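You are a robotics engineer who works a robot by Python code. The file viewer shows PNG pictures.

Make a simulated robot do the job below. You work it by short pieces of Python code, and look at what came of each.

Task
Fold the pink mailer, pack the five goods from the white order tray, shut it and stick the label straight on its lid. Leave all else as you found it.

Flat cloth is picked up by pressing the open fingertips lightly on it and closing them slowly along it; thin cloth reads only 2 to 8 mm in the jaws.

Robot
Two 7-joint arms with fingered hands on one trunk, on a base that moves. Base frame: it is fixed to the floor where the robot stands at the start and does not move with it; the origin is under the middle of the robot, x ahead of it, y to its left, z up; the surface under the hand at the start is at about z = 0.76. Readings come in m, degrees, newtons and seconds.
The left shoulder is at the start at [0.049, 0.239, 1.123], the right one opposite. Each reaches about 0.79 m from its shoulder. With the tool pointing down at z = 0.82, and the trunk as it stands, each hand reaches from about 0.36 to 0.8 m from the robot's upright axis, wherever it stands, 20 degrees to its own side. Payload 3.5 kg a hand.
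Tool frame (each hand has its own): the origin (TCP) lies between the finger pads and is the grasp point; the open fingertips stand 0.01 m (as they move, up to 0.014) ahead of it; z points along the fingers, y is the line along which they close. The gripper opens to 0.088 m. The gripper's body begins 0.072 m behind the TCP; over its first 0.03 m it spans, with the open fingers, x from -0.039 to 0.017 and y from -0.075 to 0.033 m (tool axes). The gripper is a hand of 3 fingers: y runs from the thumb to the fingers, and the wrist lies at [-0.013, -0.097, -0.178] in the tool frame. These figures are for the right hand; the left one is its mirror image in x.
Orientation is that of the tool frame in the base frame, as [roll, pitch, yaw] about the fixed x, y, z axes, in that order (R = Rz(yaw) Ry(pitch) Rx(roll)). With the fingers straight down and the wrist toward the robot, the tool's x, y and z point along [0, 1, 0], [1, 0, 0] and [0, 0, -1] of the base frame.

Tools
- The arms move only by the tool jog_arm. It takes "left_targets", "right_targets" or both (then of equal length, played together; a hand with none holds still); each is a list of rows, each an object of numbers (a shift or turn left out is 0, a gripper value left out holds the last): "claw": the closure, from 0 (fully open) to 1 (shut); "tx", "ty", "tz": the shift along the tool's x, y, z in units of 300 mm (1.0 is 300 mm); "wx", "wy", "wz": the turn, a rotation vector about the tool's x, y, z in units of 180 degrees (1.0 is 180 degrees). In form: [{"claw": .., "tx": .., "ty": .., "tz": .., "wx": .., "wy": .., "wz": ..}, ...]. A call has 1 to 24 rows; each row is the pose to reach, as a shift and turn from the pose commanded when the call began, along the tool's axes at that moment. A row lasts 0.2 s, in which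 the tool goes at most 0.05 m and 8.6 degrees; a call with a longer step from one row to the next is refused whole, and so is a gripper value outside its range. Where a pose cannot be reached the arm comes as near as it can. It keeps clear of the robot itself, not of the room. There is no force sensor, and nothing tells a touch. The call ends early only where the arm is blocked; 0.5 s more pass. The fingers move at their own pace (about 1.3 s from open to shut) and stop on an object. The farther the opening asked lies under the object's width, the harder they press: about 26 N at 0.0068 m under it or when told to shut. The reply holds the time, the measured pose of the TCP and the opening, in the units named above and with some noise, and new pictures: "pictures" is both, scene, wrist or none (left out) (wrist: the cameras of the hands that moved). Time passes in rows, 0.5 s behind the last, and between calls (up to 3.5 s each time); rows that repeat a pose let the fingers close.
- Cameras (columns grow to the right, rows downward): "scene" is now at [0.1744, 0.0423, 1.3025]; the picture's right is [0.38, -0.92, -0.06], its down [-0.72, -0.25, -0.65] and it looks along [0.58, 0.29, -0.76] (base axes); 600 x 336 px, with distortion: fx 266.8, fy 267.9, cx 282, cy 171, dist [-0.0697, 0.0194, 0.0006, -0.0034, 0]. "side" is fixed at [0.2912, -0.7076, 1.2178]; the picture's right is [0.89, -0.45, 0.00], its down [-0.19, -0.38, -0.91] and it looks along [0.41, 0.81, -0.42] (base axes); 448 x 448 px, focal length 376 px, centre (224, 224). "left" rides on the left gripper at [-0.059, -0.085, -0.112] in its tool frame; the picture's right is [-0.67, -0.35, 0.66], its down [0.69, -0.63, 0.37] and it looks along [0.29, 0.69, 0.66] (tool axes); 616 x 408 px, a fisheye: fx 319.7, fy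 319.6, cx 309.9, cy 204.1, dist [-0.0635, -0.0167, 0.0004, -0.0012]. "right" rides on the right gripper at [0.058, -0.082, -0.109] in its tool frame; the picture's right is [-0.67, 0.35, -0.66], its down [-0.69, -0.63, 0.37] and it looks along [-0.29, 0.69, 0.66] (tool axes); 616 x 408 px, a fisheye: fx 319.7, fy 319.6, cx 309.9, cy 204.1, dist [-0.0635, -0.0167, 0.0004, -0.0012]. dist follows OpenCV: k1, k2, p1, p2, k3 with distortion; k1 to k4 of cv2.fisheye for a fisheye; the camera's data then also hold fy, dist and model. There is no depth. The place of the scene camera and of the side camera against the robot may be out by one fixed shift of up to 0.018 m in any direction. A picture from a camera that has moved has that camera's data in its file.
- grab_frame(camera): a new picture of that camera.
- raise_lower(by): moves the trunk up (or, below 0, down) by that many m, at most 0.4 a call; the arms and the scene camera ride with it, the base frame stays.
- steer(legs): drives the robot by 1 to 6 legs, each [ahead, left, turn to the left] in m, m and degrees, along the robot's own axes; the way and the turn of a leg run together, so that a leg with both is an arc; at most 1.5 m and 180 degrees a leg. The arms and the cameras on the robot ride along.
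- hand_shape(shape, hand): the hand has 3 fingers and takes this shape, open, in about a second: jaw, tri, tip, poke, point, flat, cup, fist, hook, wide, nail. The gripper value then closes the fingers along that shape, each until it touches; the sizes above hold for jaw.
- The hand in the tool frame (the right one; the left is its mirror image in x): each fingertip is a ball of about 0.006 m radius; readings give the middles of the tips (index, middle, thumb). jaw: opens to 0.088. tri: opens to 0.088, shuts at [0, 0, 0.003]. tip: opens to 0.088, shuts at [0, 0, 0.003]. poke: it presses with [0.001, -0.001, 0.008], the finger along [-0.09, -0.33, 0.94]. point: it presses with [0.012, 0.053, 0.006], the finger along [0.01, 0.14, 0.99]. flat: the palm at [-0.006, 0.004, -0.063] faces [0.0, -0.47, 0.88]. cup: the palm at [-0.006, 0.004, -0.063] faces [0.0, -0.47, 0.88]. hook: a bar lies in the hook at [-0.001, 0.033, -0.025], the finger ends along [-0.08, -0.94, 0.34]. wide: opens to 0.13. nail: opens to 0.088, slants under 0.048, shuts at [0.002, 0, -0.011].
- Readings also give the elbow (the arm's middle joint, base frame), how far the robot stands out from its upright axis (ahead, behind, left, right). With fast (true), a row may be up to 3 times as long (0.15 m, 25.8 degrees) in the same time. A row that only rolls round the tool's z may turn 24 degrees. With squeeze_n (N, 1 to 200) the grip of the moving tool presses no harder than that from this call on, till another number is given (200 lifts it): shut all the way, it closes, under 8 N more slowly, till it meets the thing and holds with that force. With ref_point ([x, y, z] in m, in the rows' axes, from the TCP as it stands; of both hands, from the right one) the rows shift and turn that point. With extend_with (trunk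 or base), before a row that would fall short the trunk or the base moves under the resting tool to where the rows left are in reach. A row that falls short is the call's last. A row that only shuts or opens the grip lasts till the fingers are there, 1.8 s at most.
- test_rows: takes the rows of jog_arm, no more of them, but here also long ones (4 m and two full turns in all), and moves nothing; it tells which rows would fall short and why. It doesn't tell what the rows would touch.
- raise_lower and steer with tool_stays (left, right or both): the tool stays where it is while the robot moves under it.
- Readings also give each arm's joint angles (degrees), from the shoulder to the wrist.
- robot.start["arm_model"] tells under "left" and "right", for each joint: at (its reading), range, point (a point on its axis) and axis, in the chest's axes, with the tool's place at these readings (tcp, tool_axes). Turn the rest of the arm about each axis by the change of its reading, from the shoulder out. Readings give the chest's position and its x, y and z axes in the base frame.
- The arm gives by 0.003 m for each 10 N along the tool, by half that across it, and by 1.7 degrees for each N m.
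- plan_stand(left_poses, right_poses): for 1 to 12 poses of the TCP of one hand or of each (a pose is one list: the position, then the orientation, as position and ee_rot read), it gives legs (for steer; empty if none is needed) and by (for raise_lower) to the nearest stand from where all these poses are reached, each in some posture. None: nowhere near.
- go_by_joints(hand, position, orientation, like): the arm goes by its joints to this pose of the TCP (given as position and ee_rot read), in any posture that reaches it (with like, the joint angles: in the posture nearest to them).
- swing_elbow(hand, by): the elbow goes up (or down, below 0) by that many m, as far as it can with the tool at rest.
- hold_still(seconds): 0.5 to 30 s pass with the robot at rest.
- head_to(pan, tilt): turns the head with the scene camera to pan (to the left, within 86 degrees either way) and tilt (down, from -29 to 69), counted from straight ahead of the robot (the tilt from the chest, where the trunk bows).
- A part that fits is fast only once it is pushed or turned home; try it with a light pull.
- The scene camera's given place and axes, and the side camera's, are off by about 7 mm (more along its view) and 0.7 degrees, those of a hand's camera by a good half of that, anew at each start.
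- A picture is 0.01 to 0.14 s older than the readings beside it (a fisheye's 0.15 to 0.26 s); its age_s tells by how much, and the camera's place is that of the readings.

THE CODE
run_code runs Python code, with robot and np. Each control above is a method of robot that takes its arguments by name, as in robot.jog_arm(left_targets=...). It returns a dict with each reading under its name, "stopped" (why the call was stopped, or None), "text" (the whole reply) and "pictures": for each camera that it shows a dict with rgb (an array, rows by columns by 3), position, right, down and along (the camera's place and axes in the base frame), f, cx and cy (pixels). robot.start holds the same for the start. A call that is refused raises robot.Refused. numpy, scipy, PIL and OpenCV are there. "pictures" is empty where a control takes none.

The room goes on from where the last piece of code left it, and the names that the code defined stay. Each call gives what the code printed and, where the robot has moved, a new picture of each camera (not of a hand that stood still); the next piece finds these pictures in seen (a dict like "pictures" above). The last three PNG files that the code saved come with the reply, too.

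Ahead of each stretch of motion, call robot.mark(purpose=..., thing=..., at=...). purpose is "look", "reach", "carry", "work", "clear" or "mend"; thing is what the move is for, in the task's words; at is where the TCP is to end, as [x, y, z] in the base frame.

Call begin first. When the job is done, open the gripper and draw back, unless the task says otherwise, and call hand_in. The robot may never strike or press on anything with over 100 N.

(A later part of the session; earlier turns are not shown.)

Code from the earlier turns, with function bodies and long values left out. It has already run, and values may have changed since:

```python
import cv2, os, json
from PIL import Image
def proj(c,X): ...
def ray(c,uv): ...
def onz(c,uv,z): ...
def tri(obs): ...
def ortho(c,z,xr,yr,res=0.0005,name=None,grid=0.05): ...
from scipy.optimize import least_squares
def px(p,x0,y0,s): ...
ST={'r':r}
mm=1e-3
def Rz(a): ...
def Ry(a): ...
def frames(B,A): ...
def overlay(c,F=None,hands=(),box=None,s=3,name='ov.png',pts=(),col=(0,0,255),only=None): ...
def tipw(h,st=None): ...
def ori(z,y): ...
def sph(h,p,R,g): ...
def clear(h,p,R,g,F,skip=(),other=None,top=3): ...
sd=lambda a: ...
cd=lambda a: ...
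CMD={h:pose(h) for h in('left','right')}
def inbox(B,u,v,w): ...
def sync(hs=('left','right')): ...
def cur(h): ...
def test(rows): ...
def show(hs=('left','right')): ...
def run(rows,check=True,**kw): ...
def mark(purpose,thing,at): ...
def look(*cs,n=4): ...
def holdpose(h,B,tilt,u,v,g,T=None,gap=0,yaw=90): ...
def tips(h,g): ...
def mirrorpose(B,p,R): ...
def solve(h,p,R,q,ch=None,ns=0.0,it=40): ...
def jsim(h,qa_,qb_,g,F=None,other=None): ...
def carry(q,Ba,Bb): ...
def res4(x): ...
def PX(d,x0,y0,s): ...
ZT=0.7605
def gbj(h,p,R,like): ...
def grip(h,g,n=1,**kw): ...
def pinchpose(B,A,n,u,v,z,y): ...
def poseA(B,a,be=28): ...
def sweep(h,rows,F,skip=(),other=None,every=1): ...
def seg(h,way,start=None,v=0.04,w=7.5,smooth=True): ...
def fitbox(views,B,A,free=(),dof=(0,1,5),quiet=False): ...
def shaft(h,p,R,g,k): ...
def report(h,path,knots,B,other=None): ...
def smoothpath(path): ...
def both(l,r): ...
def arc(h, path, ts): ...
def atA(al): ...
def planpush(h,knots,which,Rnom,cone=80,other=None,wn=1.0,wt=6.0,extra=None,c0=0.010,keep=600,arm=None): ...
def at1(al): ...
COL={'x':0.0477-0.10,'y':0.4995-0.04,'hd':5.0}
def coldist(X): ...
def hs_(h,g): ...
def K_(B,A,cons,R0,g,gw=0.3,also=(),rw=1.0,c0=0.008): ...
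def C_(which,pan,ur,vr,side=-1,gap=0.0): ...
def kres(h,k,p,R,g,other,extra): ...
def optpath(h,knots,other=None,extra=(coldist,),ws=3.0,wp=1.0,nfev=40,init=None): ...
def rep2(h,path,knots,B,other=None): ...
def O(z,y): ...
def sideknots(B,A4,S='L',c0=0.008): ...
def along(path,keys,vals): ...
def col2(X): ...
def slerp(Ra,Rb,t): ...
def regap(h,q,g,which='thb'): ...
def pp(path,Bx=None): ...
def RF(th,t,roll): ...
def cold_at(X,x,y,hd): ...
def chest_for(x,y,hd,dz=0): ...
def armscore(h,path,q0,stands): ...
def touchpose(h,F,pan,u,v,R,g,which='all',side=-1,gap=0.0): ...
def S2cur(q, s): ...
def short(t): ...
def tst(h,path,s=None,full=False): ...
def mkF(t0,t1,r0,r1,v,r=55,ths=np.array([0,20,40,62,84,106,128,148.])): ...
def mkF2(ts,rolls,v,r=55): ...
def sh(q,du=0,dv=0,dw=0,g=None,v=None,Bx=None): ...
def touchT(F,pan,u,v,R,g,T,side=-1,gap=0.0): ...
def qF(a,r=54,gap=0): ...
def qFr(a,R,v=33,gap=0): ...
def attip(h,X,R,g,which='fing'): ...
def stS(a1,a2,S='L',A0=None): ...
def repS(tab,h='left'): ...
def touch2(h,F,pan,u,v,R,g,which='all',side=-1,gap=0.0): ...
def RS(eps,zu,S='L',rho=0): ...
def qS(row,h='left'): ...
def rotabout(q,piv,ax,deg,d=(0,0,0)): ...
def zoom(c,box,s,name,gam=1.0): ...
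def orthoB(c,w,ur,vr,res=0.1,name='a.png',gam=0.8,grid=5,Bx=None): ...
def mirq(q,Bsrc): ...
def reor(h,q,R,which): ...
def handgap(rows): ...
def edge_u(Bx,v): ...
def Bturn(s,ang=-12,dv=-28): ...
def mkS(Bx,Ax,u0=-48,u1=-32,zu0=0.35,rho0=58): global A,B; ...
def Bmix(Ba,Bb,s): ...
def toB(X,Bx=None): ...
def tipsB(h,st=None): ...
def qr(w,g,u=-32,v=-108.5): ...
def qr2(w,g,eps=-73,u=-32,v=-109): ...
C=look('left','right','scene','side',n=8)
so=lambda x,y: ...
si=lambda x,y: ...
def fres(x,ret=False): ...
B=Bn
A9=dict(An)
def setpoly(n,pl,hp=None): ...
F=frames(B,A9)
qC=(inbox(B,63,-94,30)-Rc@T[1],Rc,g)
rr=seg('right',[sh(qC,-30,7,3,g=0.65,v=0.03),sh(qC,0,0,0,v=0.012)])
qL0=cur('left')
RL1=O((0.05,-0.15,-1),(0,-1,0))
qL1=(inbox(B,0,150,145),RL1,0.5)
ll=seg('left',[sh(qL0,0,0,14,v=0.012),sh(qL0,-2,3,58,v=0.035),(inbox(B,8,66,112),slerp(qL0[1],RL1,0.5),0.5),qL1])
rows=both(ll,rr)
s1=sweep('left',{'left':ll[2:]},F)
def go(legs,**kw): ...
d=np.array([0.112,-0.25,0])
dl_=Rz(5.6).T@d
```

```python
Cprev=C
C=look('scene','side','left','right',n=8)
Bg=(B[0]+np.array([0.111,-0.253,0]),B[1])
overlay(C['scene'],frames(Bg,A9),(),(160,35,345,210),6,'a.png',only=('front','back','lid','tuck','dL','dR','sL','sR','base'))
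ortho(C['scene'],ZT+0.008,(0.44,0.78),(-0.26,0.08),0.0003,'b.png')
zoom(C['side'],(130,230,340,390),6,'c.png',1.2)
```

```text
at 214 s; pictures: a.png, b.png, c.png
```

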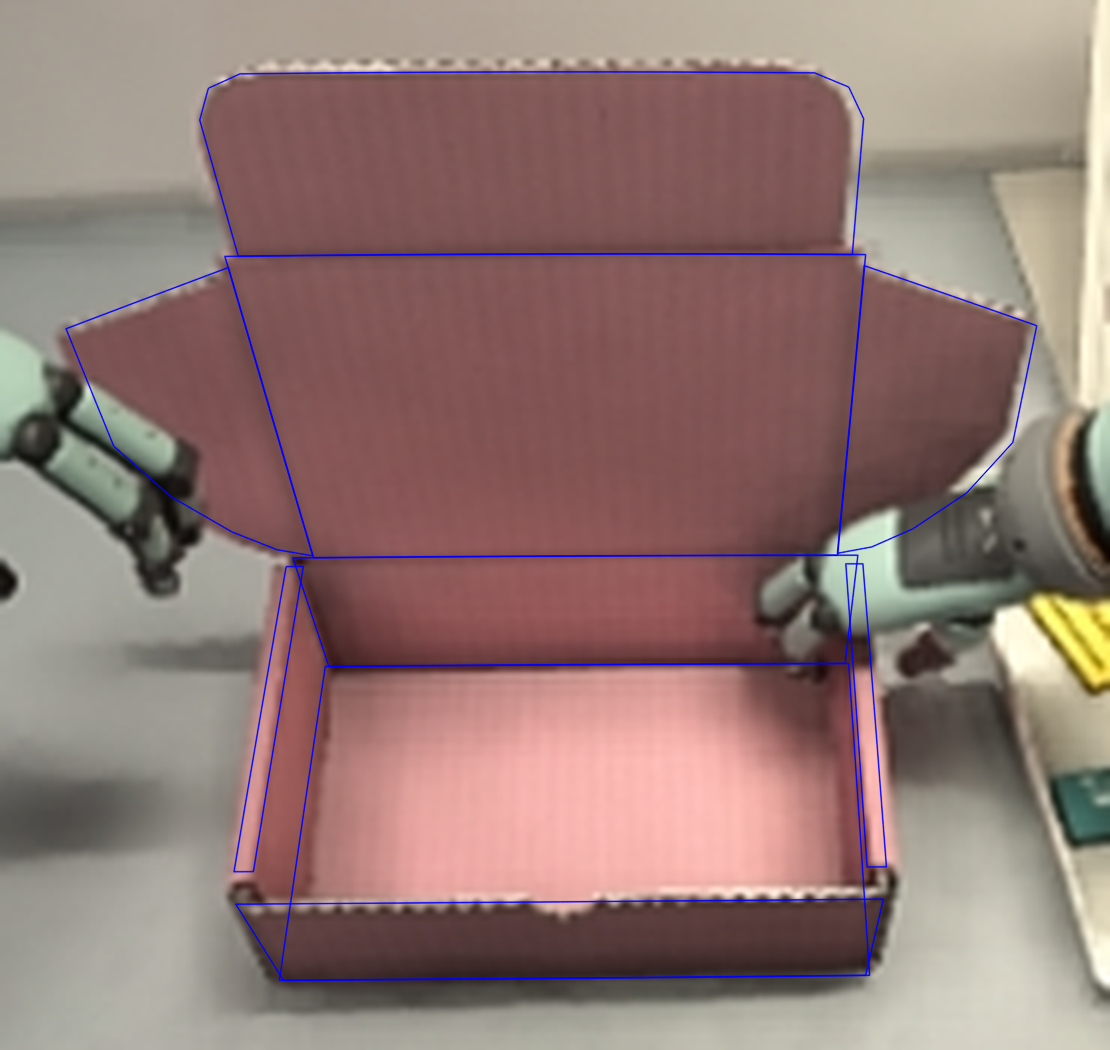

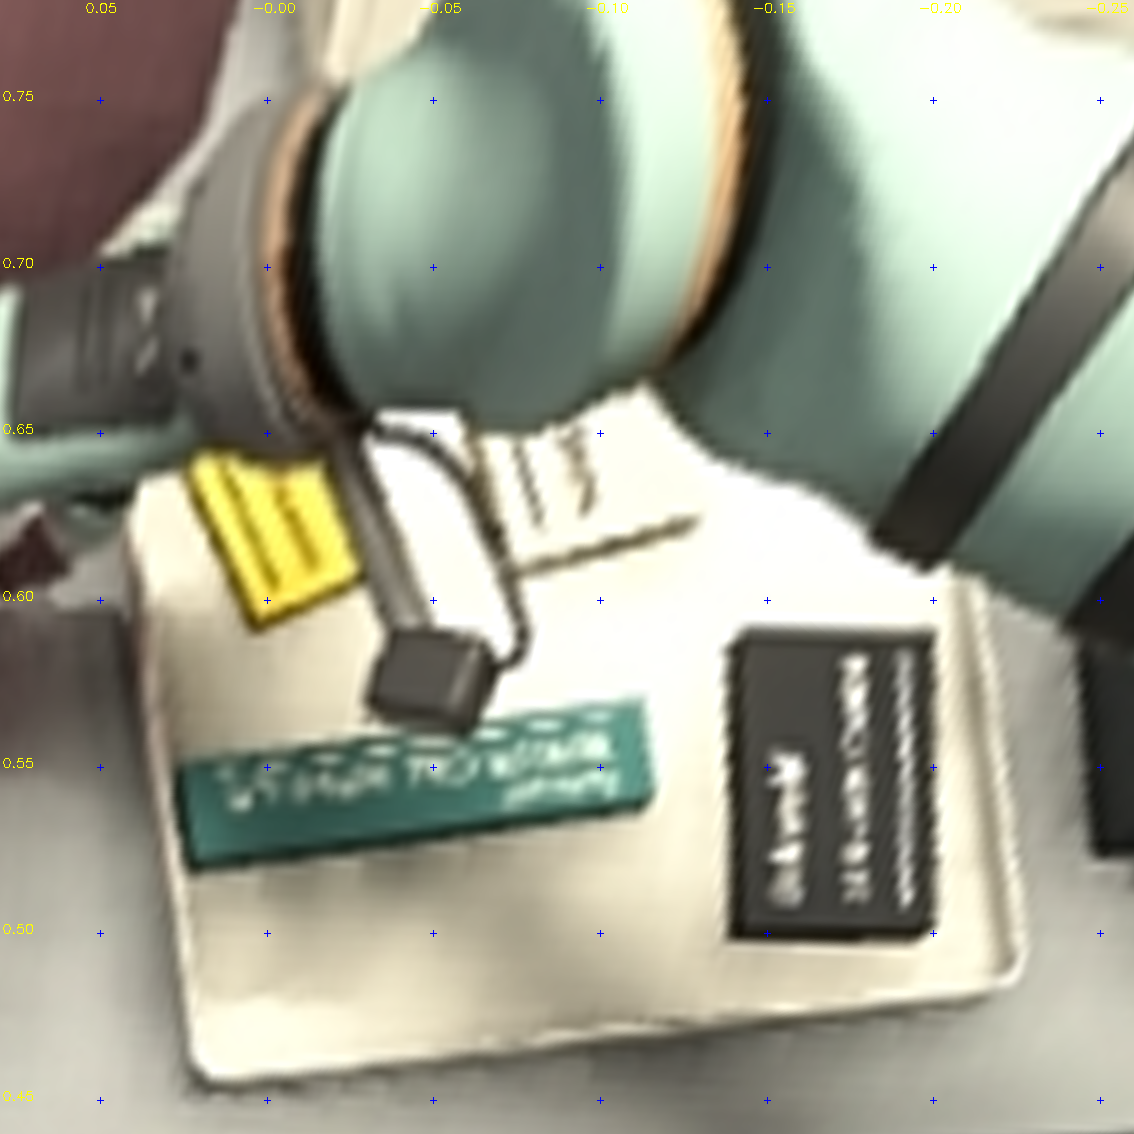

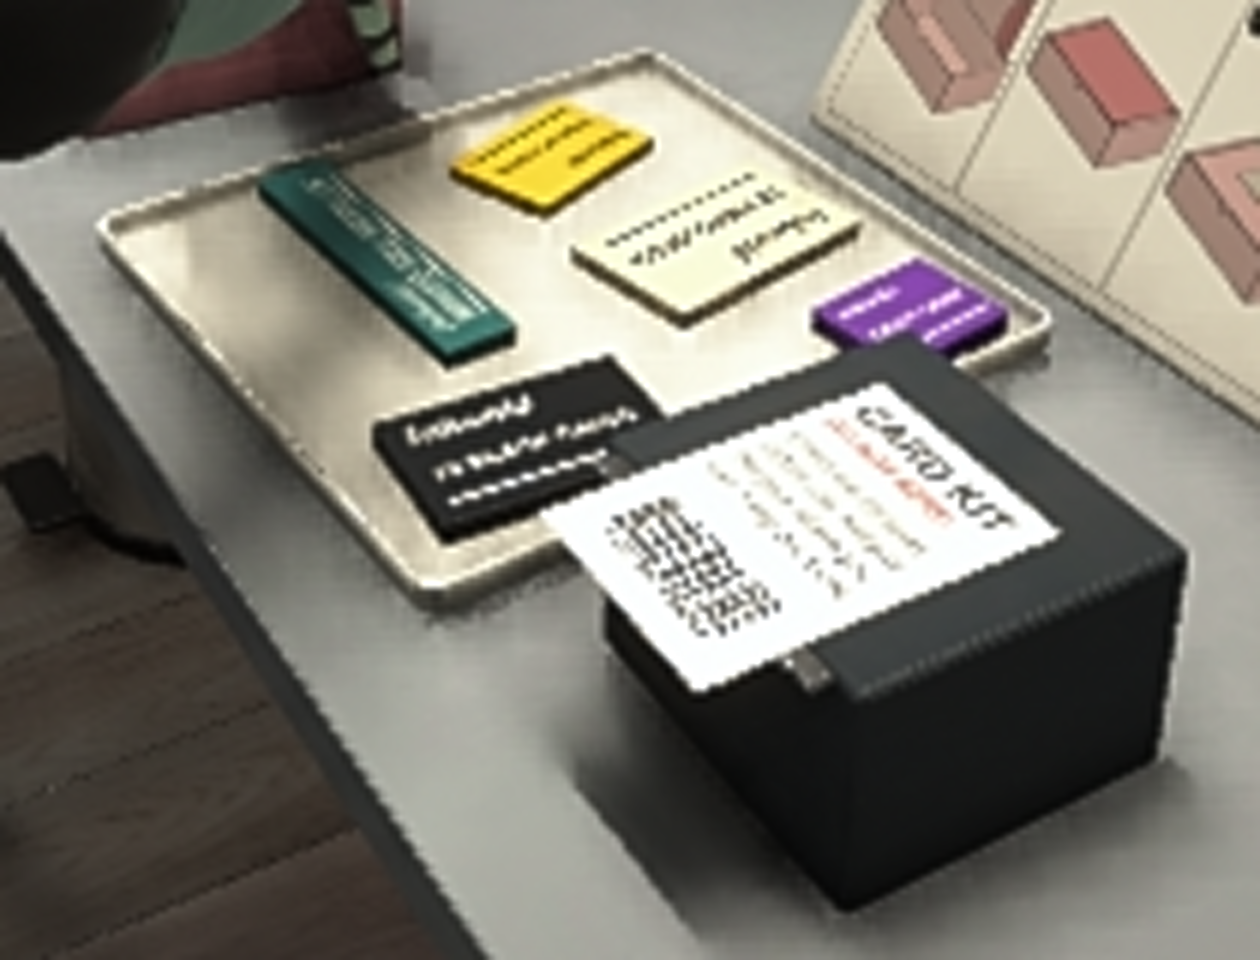

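```python
zoom(Cprev['scene'],(390,75,520,160),9,'a.png',1.5)
zoom(C['scene'],(320,125,460,210),9,'b.png',1.3)
zoom(C['right'],(0,230,200,408),6,'c.png',1.0)
```

```text
at 214 s; pictures: a.png, b.png, c.png
```

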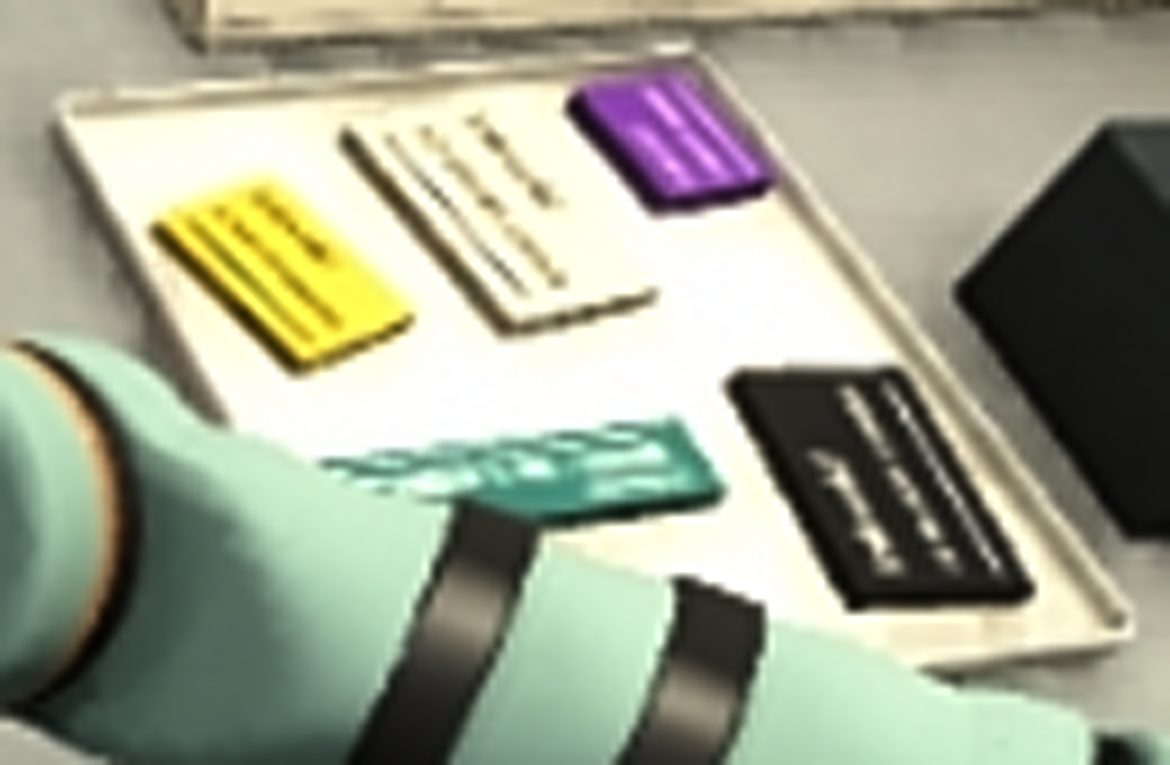

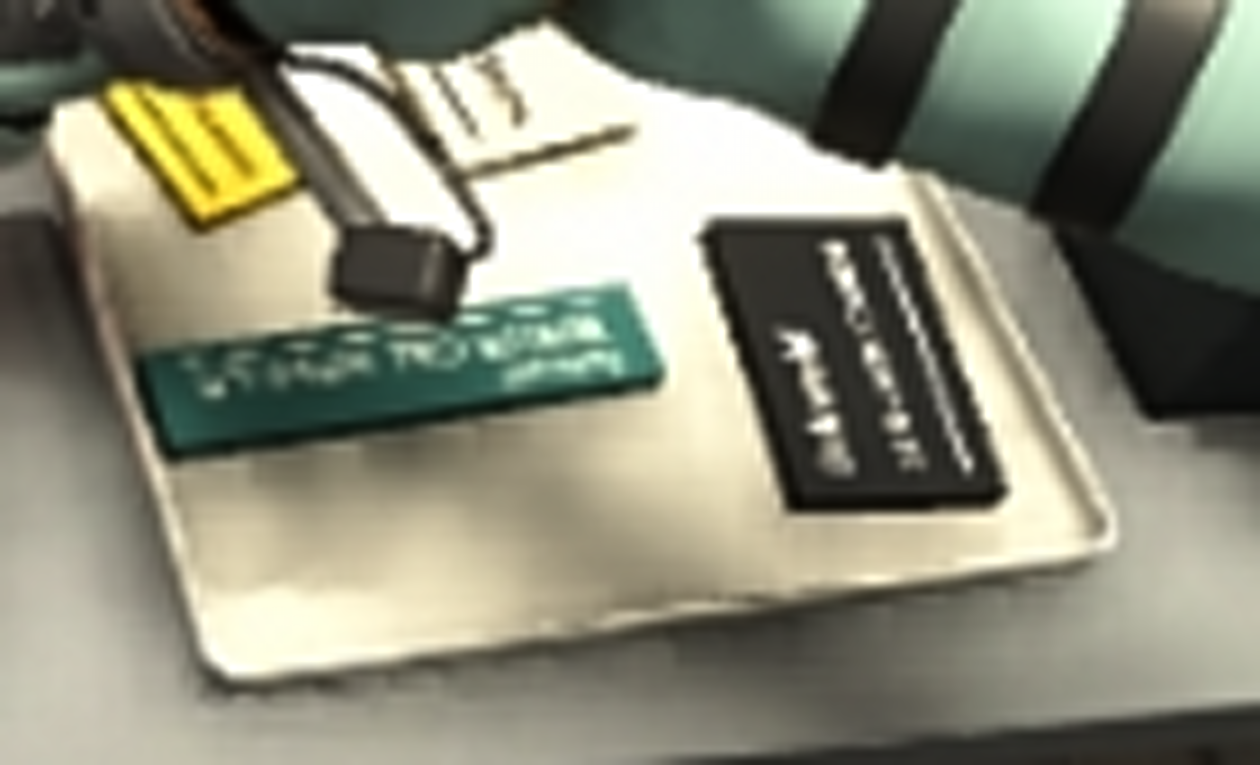

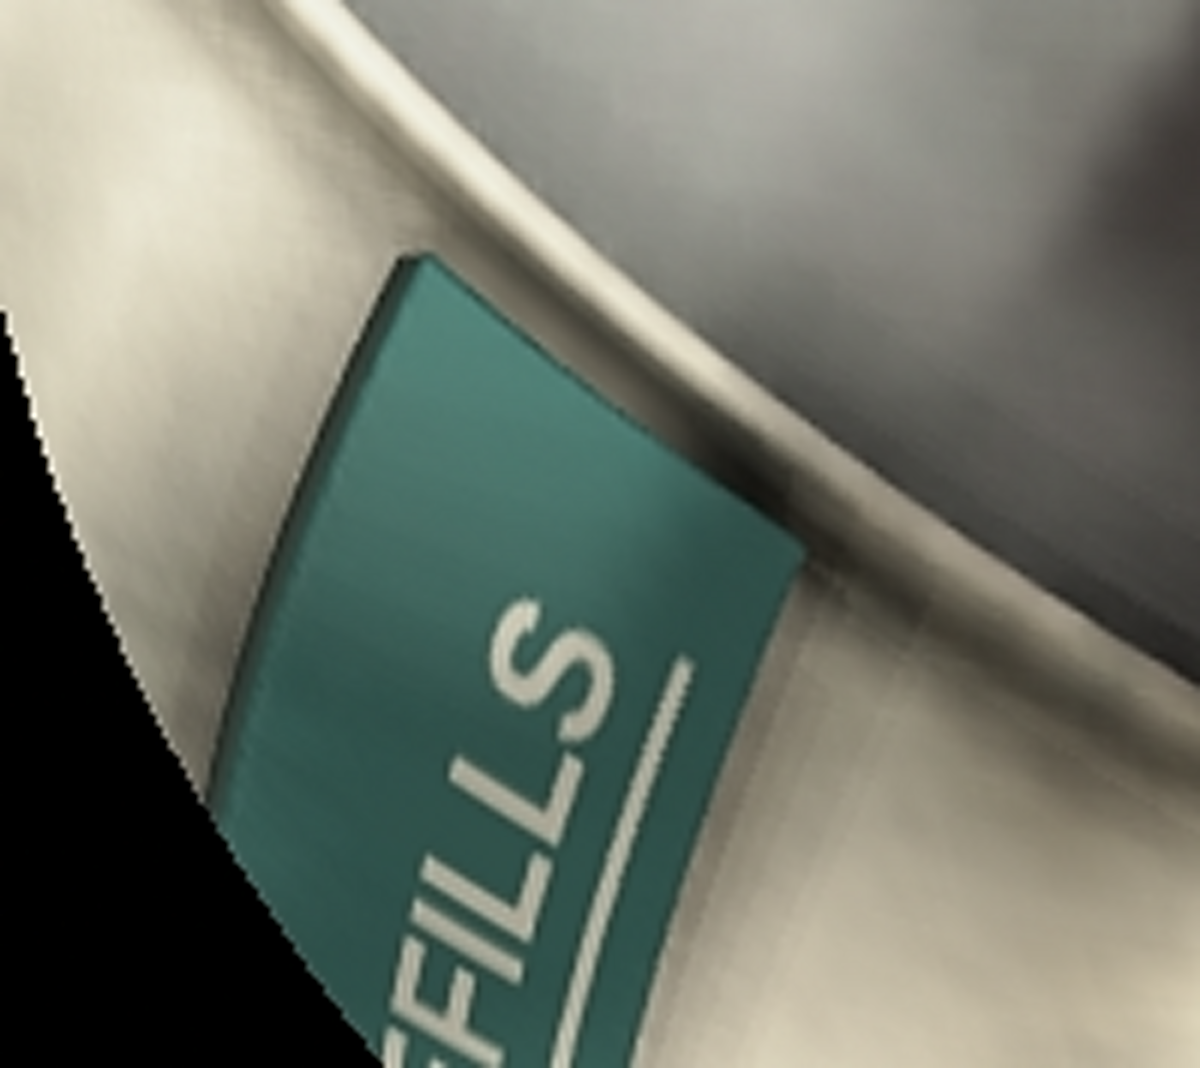

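```python
cS=(C['side'],130,230,6); cP=(Cprev['scene'],390,75,9); cN=(C['scene'],320,125,9); cR=(C['right'],0,230,6)
GO={'teal':[(cS,{'-+t':(262,176),'++t':(316,158),'+-t':(515,322),'--t':(446,348),'--b':(446,366),'+-b':(516,340)}),(cN,{'+-t':(628,283),'--t':(666,368),'--b':(660,388),'++t':(138,353),'-+b':(172,461)}),(cP,{'+-t':(680,416),'--b':(718,503)})],
'yellow':[(cS,{'-+t':(451,166),'++t':(563,100),'+-t':(654,138),'--t':(544,203),'--b':(544,216)}),(cP,{'++b':(148,232),'-+b':(295,376),'+-t':(272,172),'--b':(410,326)}),(cN,{'-+b':(200,234)})],
'cream':[(cS,{'-+t':(573,250),'+-t':(860,220),'--t':(684,314),'--b':(684,327),'+-b':(860,233)}),(cP,{'++b':(337,142),'++t':(347,125),'-+b':(507,338),'--b':(655,300)}),(cN,{'--b':(634,135)})],
'purple':[(cS,{'-+t':(813,311),'++t':(920,257),'+-t':(1007,312),'+-b':(1006,333),'-+b':(813,328)}),(cP,{'++b':(564,108),'++t':(580,82),'+-t':(682,66),'--t':(776,170),'-+b':(653,217),'--b':(765,196)})],
'black':[(cS,{'-+t':(375,425),'++t':(609,354),'--t':(447,528),'--b':(447,543)}),(cP,{'++t':(738,367),'+-t':(903,365),'-+b':(850,611),'--t':(1036,585)}),(cN,{'++t':(710,217),'+-t':(905,216),'--t':(1009,490),'-+b':(788,514),'--b':(998,508)})]}
G0={'teal':[545,-45,7,30,140,8],'yellow':[635,-5,23,65,48,5],'cream':[660,-88,14,90,58,5],'purple':[695,-165,12,55,42,10],'black':[545,-170,0,88,58,6]}
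def gcorner(g,k,zf):
    s=[1 if ch=='+' else -1 for ch in k[:2]]
    return (np.array([g[0],g[1],zf+(g[5] if k[2]=='t' else 0)])+Rz(g[2])@np.array([s[0]*g[3]/2,s[1]*g[4]/2,0]))*mm
def gres(x):
    o=[]
    for i,n in enumerate(GO):
        for (c,x0,y0,s),d in GO[n]:
            for k,uv in d.items(): o+=list(proj(c,gcorner(x[1+6*i:7+6*i],k,x[0]))[0]-px(uv,x0,y0,s))
    return np.array(o)
s=least_squares(gres,[763]+sum(G0.values(),[]),loss='soft_l1',f_scale=0.5); print('floor',s.x[0],'rms',np.sqrt(np.mean(s.fun**2)))
G={n:s.x[1+6*i:7+6*i] for i,n in enumerate(GO)}; ZF=s.x[0]*mm
for n in G: print(n,G[n].round(1))
for k,uv in {'-+t':(429,253),'-+b':(402,258),'++t':(806,548)}.items():
    X=gcorner(G['teal'],k,ZF/mm); print(k,X.round(4),((onz(C['right'],px(uv,0,230,6),X[2])[0]-X)/mm).round(1))
for nm,ob in {'FR':[(C['side'],px((1054,320),130,230,6)),(Cprev['scene'],px((692,42),390,75,9))],'NR':[(C['side'],px((424,592),130,230,6)),(Cprev['scene'],px((1135,632),390,75,9)),(C['scene'],px((1116,545),320,125,9))],'FL':[(C['side'],px((645,48),130,230,6)),(Cprev['scene'],px((55,97),390,75,9))],'NL':[(C['side'],px((97,225),130,230,6)),(C['scene'],px((215,680),320,125,9))]}.items(): print(nm,tri(ob))
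```

```text
floor 764.7401022981021 rms 0.28830198969706194
teal [544.  -44.1   8.   28.1 138.5   8.4]
yellow [634.9  -5.4  23.9  69.4  48.5   6. ]
cream [662.  -89.2  16.   94.6  58.3   6.2]
purple [ 696.  -165.7   11.6   53.5   43.5    8.6]
black [ 545.4 -169.9    0.6   88.2   57.7    6.8]
-+t [0.52  0.023 0.773] [-2.  -0.5  0. ]
-+b [0.52  0.023 0.765] [-1.8 -0.6  0. ]
++t [0.548 0.026 0.773] [-0.9 -0.6  0. ]
FR (array([ 0.74 , -0.191,  0.772]), [array([ 0.4, -0.6]), array([-0. ,  0.5])])
NR (array([ 0.484, -0.223,  0.771]), [array([-0.,  0.]), array([0.1, 0. ]), array([-0.1, -0. ])])
FL (array([0.708, 0.053, 0.774]), [array([ 0.1, -0.2]), array([-0. ,  0.2])])
NL (array([0.456, 0.021, 0.77 ]), [array([-0.1,  0.1]), array([-0. , -0.2])])
at 214 s; pictures: none, as the robot has not moved
```

```python
B,A9=fitbox([(C['scene'],{('lid',278.7,100.2):so(222,257),('lid',278.7,-100.2):so(862,249),('lid',251.3,159):so(59,333),('lid',251.3,-159):so(1030,320),('base',-73,110):so(270,978),('base',-73,-110):so(870,968),('front',-140,108):so(234,903),('front',-140,-108):so(888,894),('base',71,101.5):so(333,669)}),
   (C['side'],{('base',73,-111):px((402,72),130,230,6)})],Bg,A9,free=('lid',))
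print(tipsB('right').round(1))
# dispenser and label
sP=Cprev['scene']
zoom(sP,(490,80,590,145),11,'a.png',0.6); zoom(C['side'],(215,280,335,385),10,'b.png',0.7)
```

```text
box [0.546 0.215 0.761] rpy [ 0.   0.  -0.6] {'back': 90.3, 'lid': -1.9, 'ebL': 90.0, 'ebR': 90.0, 'oL': 90.0, 'front': 85.8, 'efL': 90.0, 'efR': 90.0, 'sL': 90.0, 'iL': 90.0, 'oR': 90.0, 'sR': 90.0, 'iR': 90.0} res [0.5 0.5 0.5 0.1 1.3 0.6 0.2 1.  1.1 1.2]
[[  48.9  -95.5   22.2]
 [  61.7  -95.7   27.3]
 [  53.  -135.3   21. ]]
at 214 s; pictures: a.png, b.png
```

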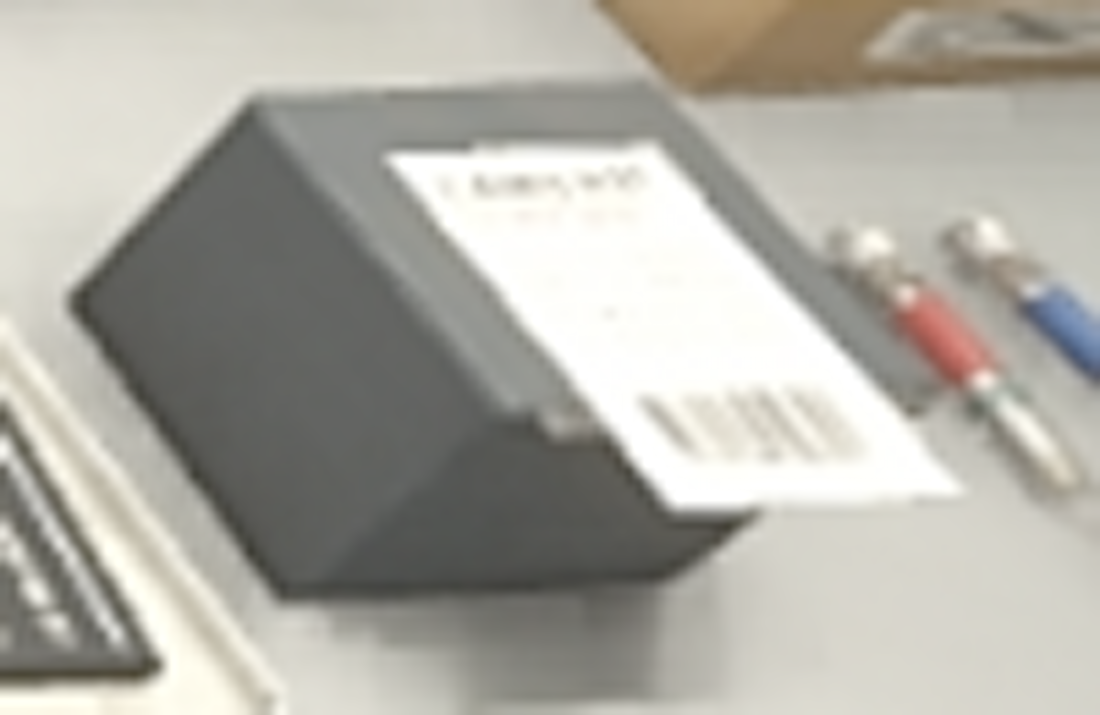

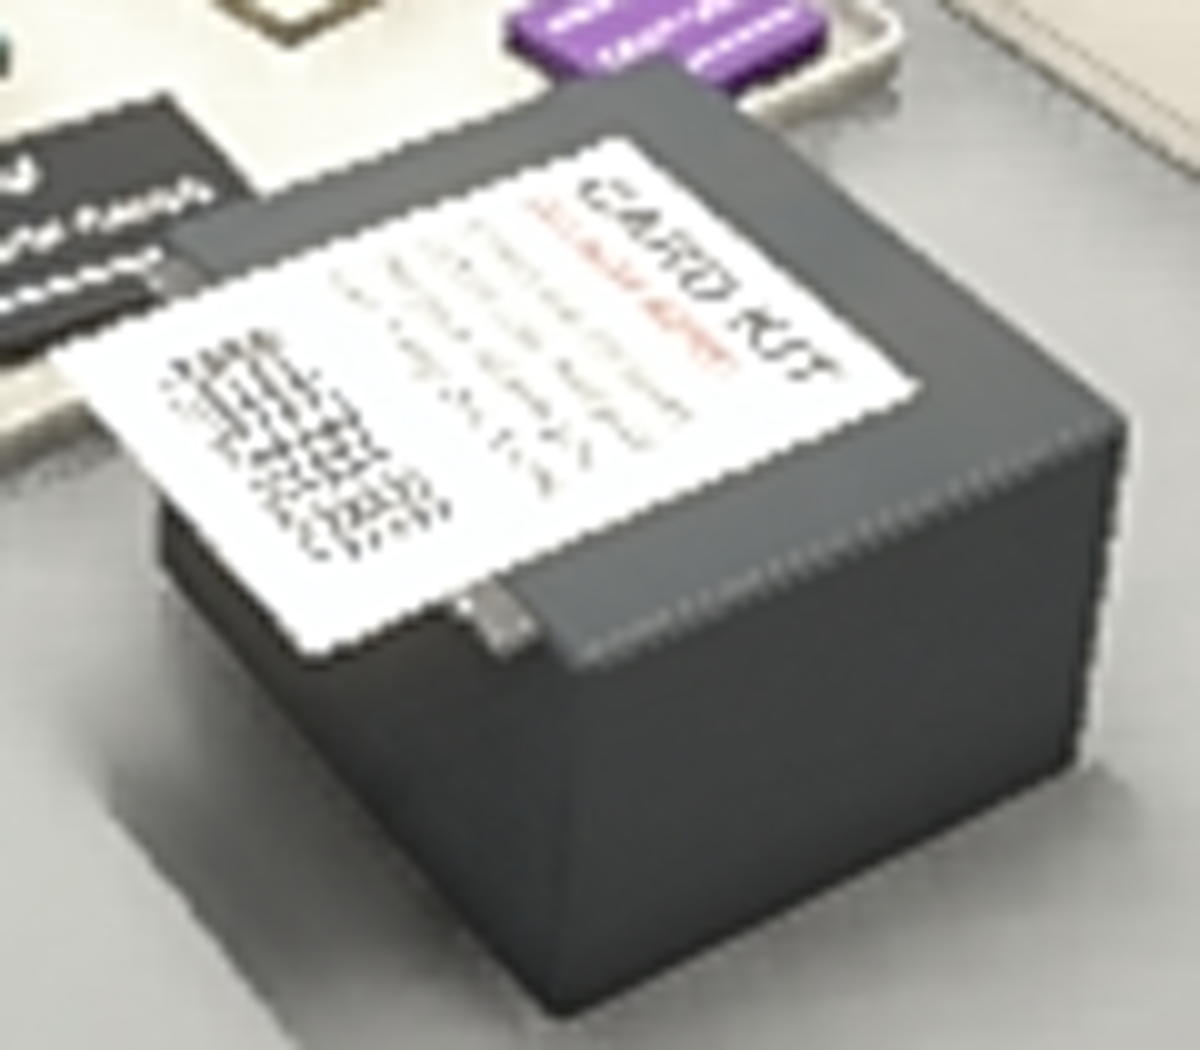

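```python
pa_=lambda p:(sP,px(p,490,80,11)); pb_=lambda p:(C['side'],px(p,215,280,10))
LB={}
for nm,a,b in [('FL',(383,155),(620,135)),('FR',(655,142),(923,385)),('NL',(675,512),(42,352)),('NR',(968,492),(315,658)),('dFL',(253,95),(665,50)),('dFR',(650,75),(1130,420)),('dNR',(935,400),(580,668)),('dNL',(495,415),(155,245)),('bNL',(280,602),(157,562)),('bNR',(665,580),(560,1022))]:
    X,e=tri([pa_(a),pb_(b)]); LB[nm]=X; print(nm,(X/mm).round(1),e)
d=ray(C['side'],np.array([320,139.]))[0]; o=C['side']['position']; n_=Rz(4.5)@np.array([0,1,0]); t=((np.array([0.742,-0.012,0.76])-o)@n_)/(d@n_); print('board top left',o+t*d)
```

```text
FL [ 610.2 -267.3  834.6] [array([ 0. , -0.2]), array([-0.2,  0.2])]
FR [ 614.7 -345.1  835.3] [array([ 0. , -0.2]), array([-0.2,  0.3])]
NL [ 494.7 -274.9  834. ] [array([-0. , -0.3]), array([-0.3,  0.3])]
NR [ 499.9 -353.2  833.9] [array([-0. , -0.2]), array([-0.3,  0.3])]
dFL [ 634.2 -246.5  832.3] [array([ 0. , -0.1]), array([-0.1,  0.2])]
dFR [ 641.7 -363.3  832.7] [array([-0.,  0.]), array([ 0. , -0.1])]
dNR [ 532.9 -370.4  831.3] [array([-0. , -0.8]), array([-0.9,  1.1])]
dNL [ 527.3 -252.7  829.7] [array([0. , 0.1]), array([ 0.1, -0.1])]
bNL [ 528.3 -253.   760.8] [array([-0., -0.]), array([-0.,  0.])]
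bNR [ 536.1 -369.1  759.8] [array([-0. , -0.3]), array([-0.4,  0.5])]
board top left [0.902 0.001 1.021]
at 214 s; pictures: none, as the robot has not moved
```

```python
def boxd(X,c,R,hs):
    d=np.abs((X-c)@R)-hs; return np.linalg.norm(np.maximum(d,0),axis=1)+np.minimum(d.max(1),0)
Rbd=Rz(4.5)@Ry(31.5)
OB={'disp':(np.array([0.5845,-0.3085,0.7965]),Rz(3.8),np.array([0.055,0.059,0.036])),'label':(np.array([0.5549,-0.3101,0.8344]),Rz(3.9),np.array([0.058,0.039,0.0005])),
    'board':(np.array([0.742,-0.012,0.76])+Rbd@np.array([0.003,-0.25,0.153]),Rbd,np.array([0.003,0.25,0.153]))}
TRc=np.array([0.597,-0.085,0.7665]); TRr=Rz(6.8)
for nm,c_,hs in [('rimR',(0,-0.1225,0),(0.13,0.002,0.006)),('rimL',(0,0.1225,0),(0.13,0.002,0.006)),('rimF',(0.127,0,0),(0.002,0.125,0.006)),('rimN',(-0.127,0,0),(0.002,0.125,0.006))]: OB[nm]=(TRc+TRr@np.array(c_),TRr,np.array(hs))
def gbox(g,z0): return (np.array([g[0]*mm,g[1]*mm,z0+g[5]*mm/2]),Rz(g[2]),np.array([g[3],g[4],g[5]])*mm/2)
for n in G: OB[n]=gbox(G[n],ZF)
def oclear(h,q,skip=(),top=3):
    X,rr,lab=sph(h,*q[:3]); o=[]
    for n,b in OB.items():
        if n in skip: continue
        d=boxd(X,*b)-rr; i=d.argmin(); o.append((round(float(d[i])*1000,1),n,str(lab[i])))
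    o.sort(); return o[:top]
def osweep(h,rows,skip=()):
    w=[(oclear(h,q,skip,1)[0],i) for i,q in enumerate(rows)]; w.sort(); return w[:3]
def Rdown(yd): return ori((0,0,-1),(cd(yd),sd(yd),0))
gopen=lambda wd:1-wd/88.
ZP=0.7640+0.0085
PK={}
for n,yd,wd,extra in [('yellow',G['yellow'][2]+90,48.5,12),('cream',G['cream'][2]+90,58.3,12),('black',G['black'][2]+90,57.7,8),('purple',G['purple'][2],53.5,6),('teal',G['teal'][2],28.1,12)]:
    PK[n]=(np.array([G[n][0]*mm,G[n][1]*mm,ZP]),Rdown(yd),gopen(wd+extra))
    print(n,round(yd),round(PK[n][2],2),oclear('right',PK[n],top=5),clear('right',*PK[n],frames(B,A9),top=2),tst('right',[(PK[n][0]+[0,0,0.05],*PK[n][1:]),PK[n]]))
```

```text
yellow 114 0.31 [(-0.1, 'rimL', 'mid'), (5.3, 'yellow', 'idx'), (16.7, 'cream', 'thb'), (60.2, 'teal', 'idx'), (61.2, 'rimF', 'thb')] [(3.0, 'table', 'mid'), (3.7, 'table', 'idx')] OK
cream 106 0.2 [(5.2, 'cream', 'idx'), (12.8, 'purple', 'thb'), (15.1, 'yellow', 'mid'), (48.3, 'rimF', 'thb'), (61.8, 'rimR', 'thb')] [(3.0, 'table', 'mid'), (3.8, 'table', 'idx')] OK
black 91 0.25 [(-2.6, 'rimR', 'thb'), (3.3, 'black', 'idx'), (8.7, 'teal', 'mid'), (32.9, 'disp', 'flg'), (36.4, 'label', 'flg')] [(3.0, 'table', 'mid'), (3.7, 'table', 'idx')] OK
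purple 12 0.32 [(-6.1, 'rimF', 'mid'), (2.3, 'purple', 'idx'), (16.7, 'rimR', 'mid'), (16.9, 'board', 'mid'), (44.3, 'cream', 'thb')] [(3.0, 'table', 'mid'), (3.7, 'table', 'idx')] OK
teal 8 0.54 [(5.5, 'teal', 'idx'), (27.3, 'yellow', 'mid'), (32.2, 'cream', 'mid'), (44.6, 'rimN', 'thb'), (61.5, 'rimL', 'idx')] [(3.0, 'table', 'mid'), (3.5, 'table', 'idx')] OK
at 214 s; pictures: scene, side
```

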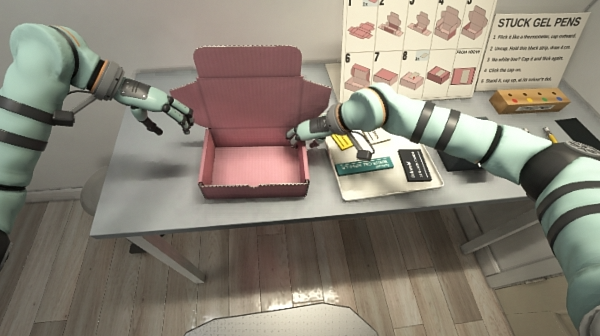

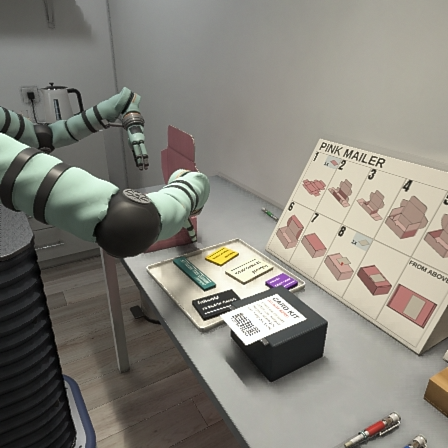

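```python
F=frames(B,A9)
def up(q,dz,g=None,v=None,d=(0,0)): return (q[0]+np.array([d[0],d[1],dz])*mm,q[1],q[2] if g is None else g)+((v,) if v else ())
n='yellow'; R_=Rdown(G[n][2]+90)
PK[n]=(np.array([G[n][0]*mm,G[n][1]*mm,ZP])-R_[:,1]*0.0015+R_[:,0]*0.003,R_,gopen(48.5+11))
print(oclear('right',PK[n]))
q0=cur('right')
way=[sh(q0,-7,4,14,g=0.66,v=0.016),sh(q0,-22,3,62,g=0.55),(np.array([0.588,0.045,0.858]),slerp(q0[1],R_,0.55),0.4),up(PK[n],32,v=0.03)]
rr=seg('right',way); print(len(rr),sweep('right',{'right':rr},F),osweep('right',rr),test({'right':rr}))
```

```text
[(2.1, 'rimL', 'mid'), (3.3, 'yellow', 'idx'), (15.3, 'cream', 'thb')]
8 [((5.6, 'iR', 'mid'), 0), ((5.7, 'dR', 'mid'), 6), ((9.2, 'iR', 'idx'), 1)] [((25.2, 'rimL', 'mid'), 7), ((41.6, 'rimL', 'thb'), 0), ((49.8, 'rimL', 'mid'), 6)] every row is in reach
at 214 s; pictures: scene, side
```

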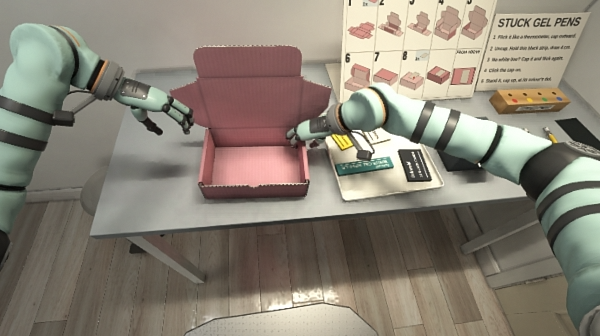

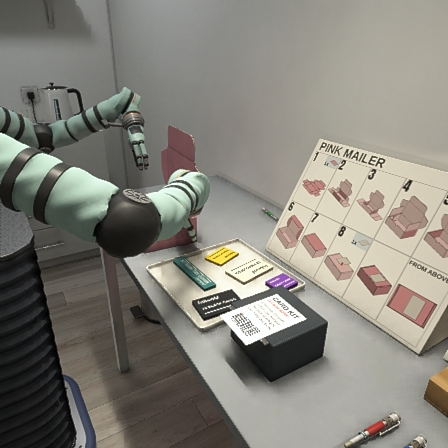

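```python
way=[sh(q0,-7,4,14,g=0.66,v=0.016),sh(q0,-24,3,64,g=0.55),(np.array([0.578,0.035,0.858]),slerp(q0[1],R_,0.55),0.4),up(PK[n],55,d=(-20,-4)),up(PK[n],28,v=0.025)]
rr=seg('right',way); s1=sweep('right',{'right':rr[2:]},F); print(len(rr),s1,osweep('right',rr))
if s1[0][0][0]>9:
    mark('reach','yellow pack (one of the five goods)',PK[n][0])
    run({'right':rr},squeeze_n=8)
def gov(c,names,box=None,s=2,name='a.png',hand=None,extra=()):
    im=overlay(c,None,(hand,) if hand else (),box,s,None,extra); box=box or (0,0,c['rgb'].shape[1],c['rgb'].shape[0])
    for n in names:
        cc,R,hs=OB[n]
        for zz in (1,):
            K=np.array([[1,1,zz],[1,-1,zz],[-1,-1,zz],[-1,1,zz],[1,1,zz]])*hs@R.T+cc
            L=np.concatenate([np.linspace(K[i],K[i+1],12) for i in range(4)]); uv=(proj(c,L)+0.5-np.array(box[:2]))*s-0.5
            for i in range(len(uv)-1):
                if abs(uv[i:i+2]).max()<8000: cv2.line(im,tuple((uv[i]*16).astype(int)),tuple((uv[i+1]*16).astype(int)),(255,0,0),1,cv2.LINE_AA,4)
    Image.fromarray(im).save(name)
C=look('right','scene',n=6)
gov(C['right'],['yellow','cream','teal','purple','black','rimL','rimF','rimR'],None,2,'a.png',extra=list(tipw('right')))
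```

```text
8 [((15.6, 'iR', 'idx'), 0), ((20.1, 'dR', 'mid'), 3), ((22.3, 'oR', 'idx'), 1)] [((21.5, 'rimL', 'mid'), 7), ((41.2, 'rimL', 'mid'), 6), ((42.1, 'rimL', 'thb'), 0)]
right p [ 0.635 -0.007  0.803] dp mm [2.3 1.  2.1] dR 0.4 w 0.0616 q [72.5, 48.1, -67.3, 53.3, -87.1, 94.2, 54.3]
t 215.7 chest [0.0716, 0.1674, 1.1224] None
at 216 s; pictures: scene, right, side, a.png
```

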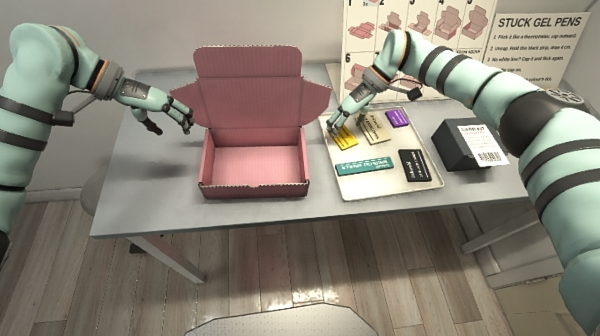

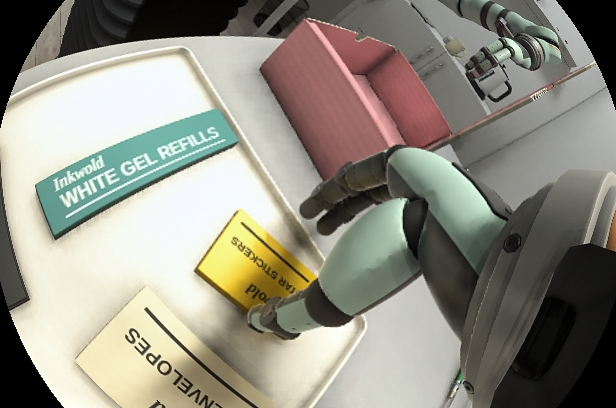

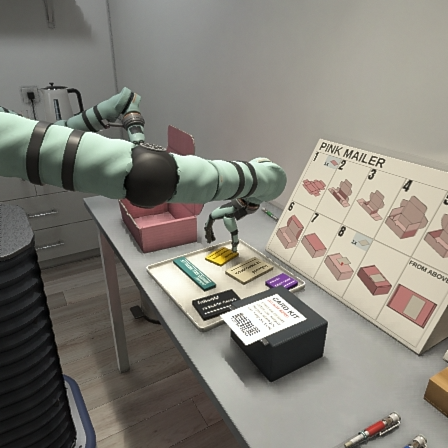

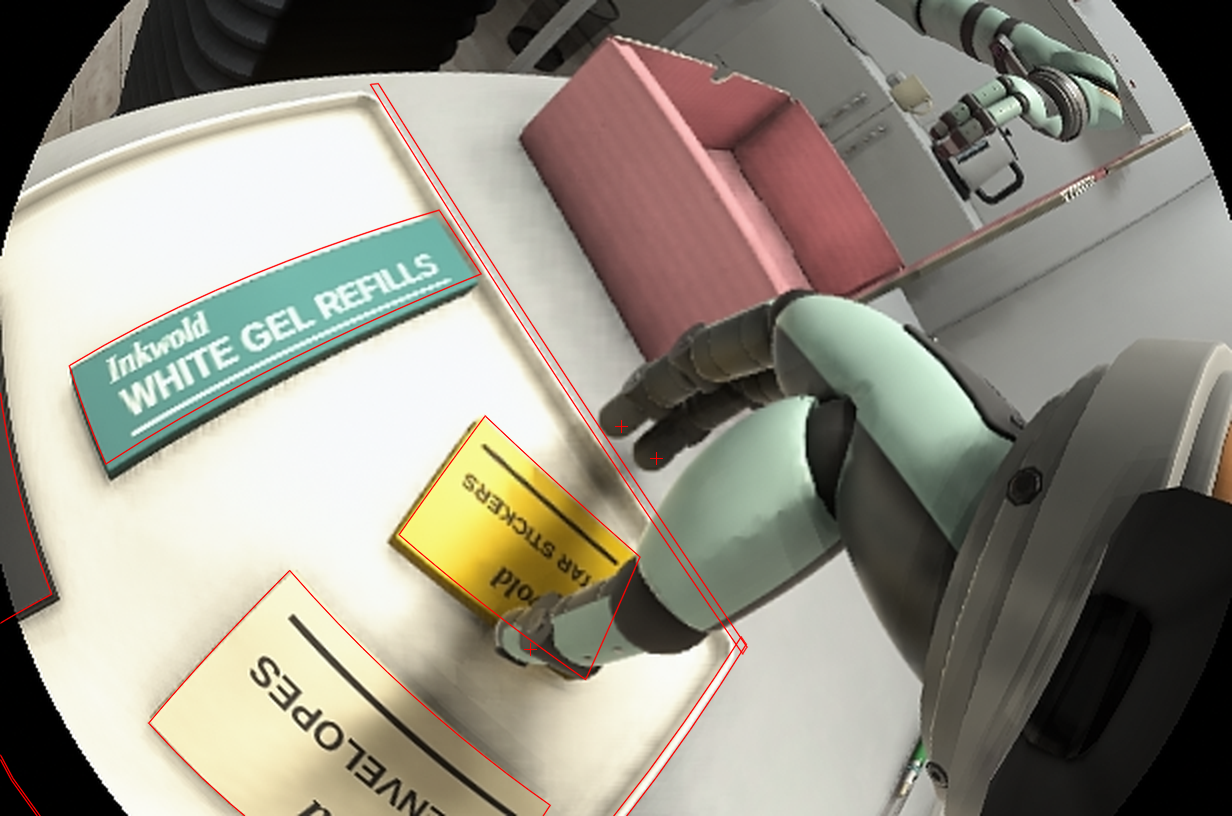

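```python
OB['rimL']=(OB['rimL'][0]+np.array([0,-0.0025,0]),)+OB['rimL'][1:]
qp=(np.array([G[n][0]*mm,G[n][1]*mm,ZP-0.001])-R_[:,1]*0.0035+R_[:,0]*0.004-np.array([0.001,0.0005,0]),R_,PK[n][2])
def pick(qp,wd):
    rr=seg('right',[up(qp,6,v=0.014),up(qp,0,v=0.006)])
    ok=run({'right':rr+[up(qp,0,g=min(1,gopen(wd)+0.2))]})
    T=tipw('right'); print('tips z over floor',((T[:,2]-ZF)/mm).round(1),'width',ST['r']['right_gripper_width'],'want',wd)
    return ok
pick(qp,48.5)
C=look('right','side',n=4); gov(C['right'],['yellow'],(130,130,430,380),4,'a.png',extra=list(tipw('right')))
```

```text
right p [ 0.634 -0.011  0.772] dp mm [ 2.2 -0.4  1. ] dR 0.2 w 0.0471 q [70.6, 45.7, -67.7, 49.4, -87.1, 92.5, 51.7]
t 217.5 chest [0.0713, 0.167, 1.1225] None
tips z over floor [5.2 4.6 5.2] width 0.0471 want 48.5
at 217 s; pictures: scene, right, side, a.png
```

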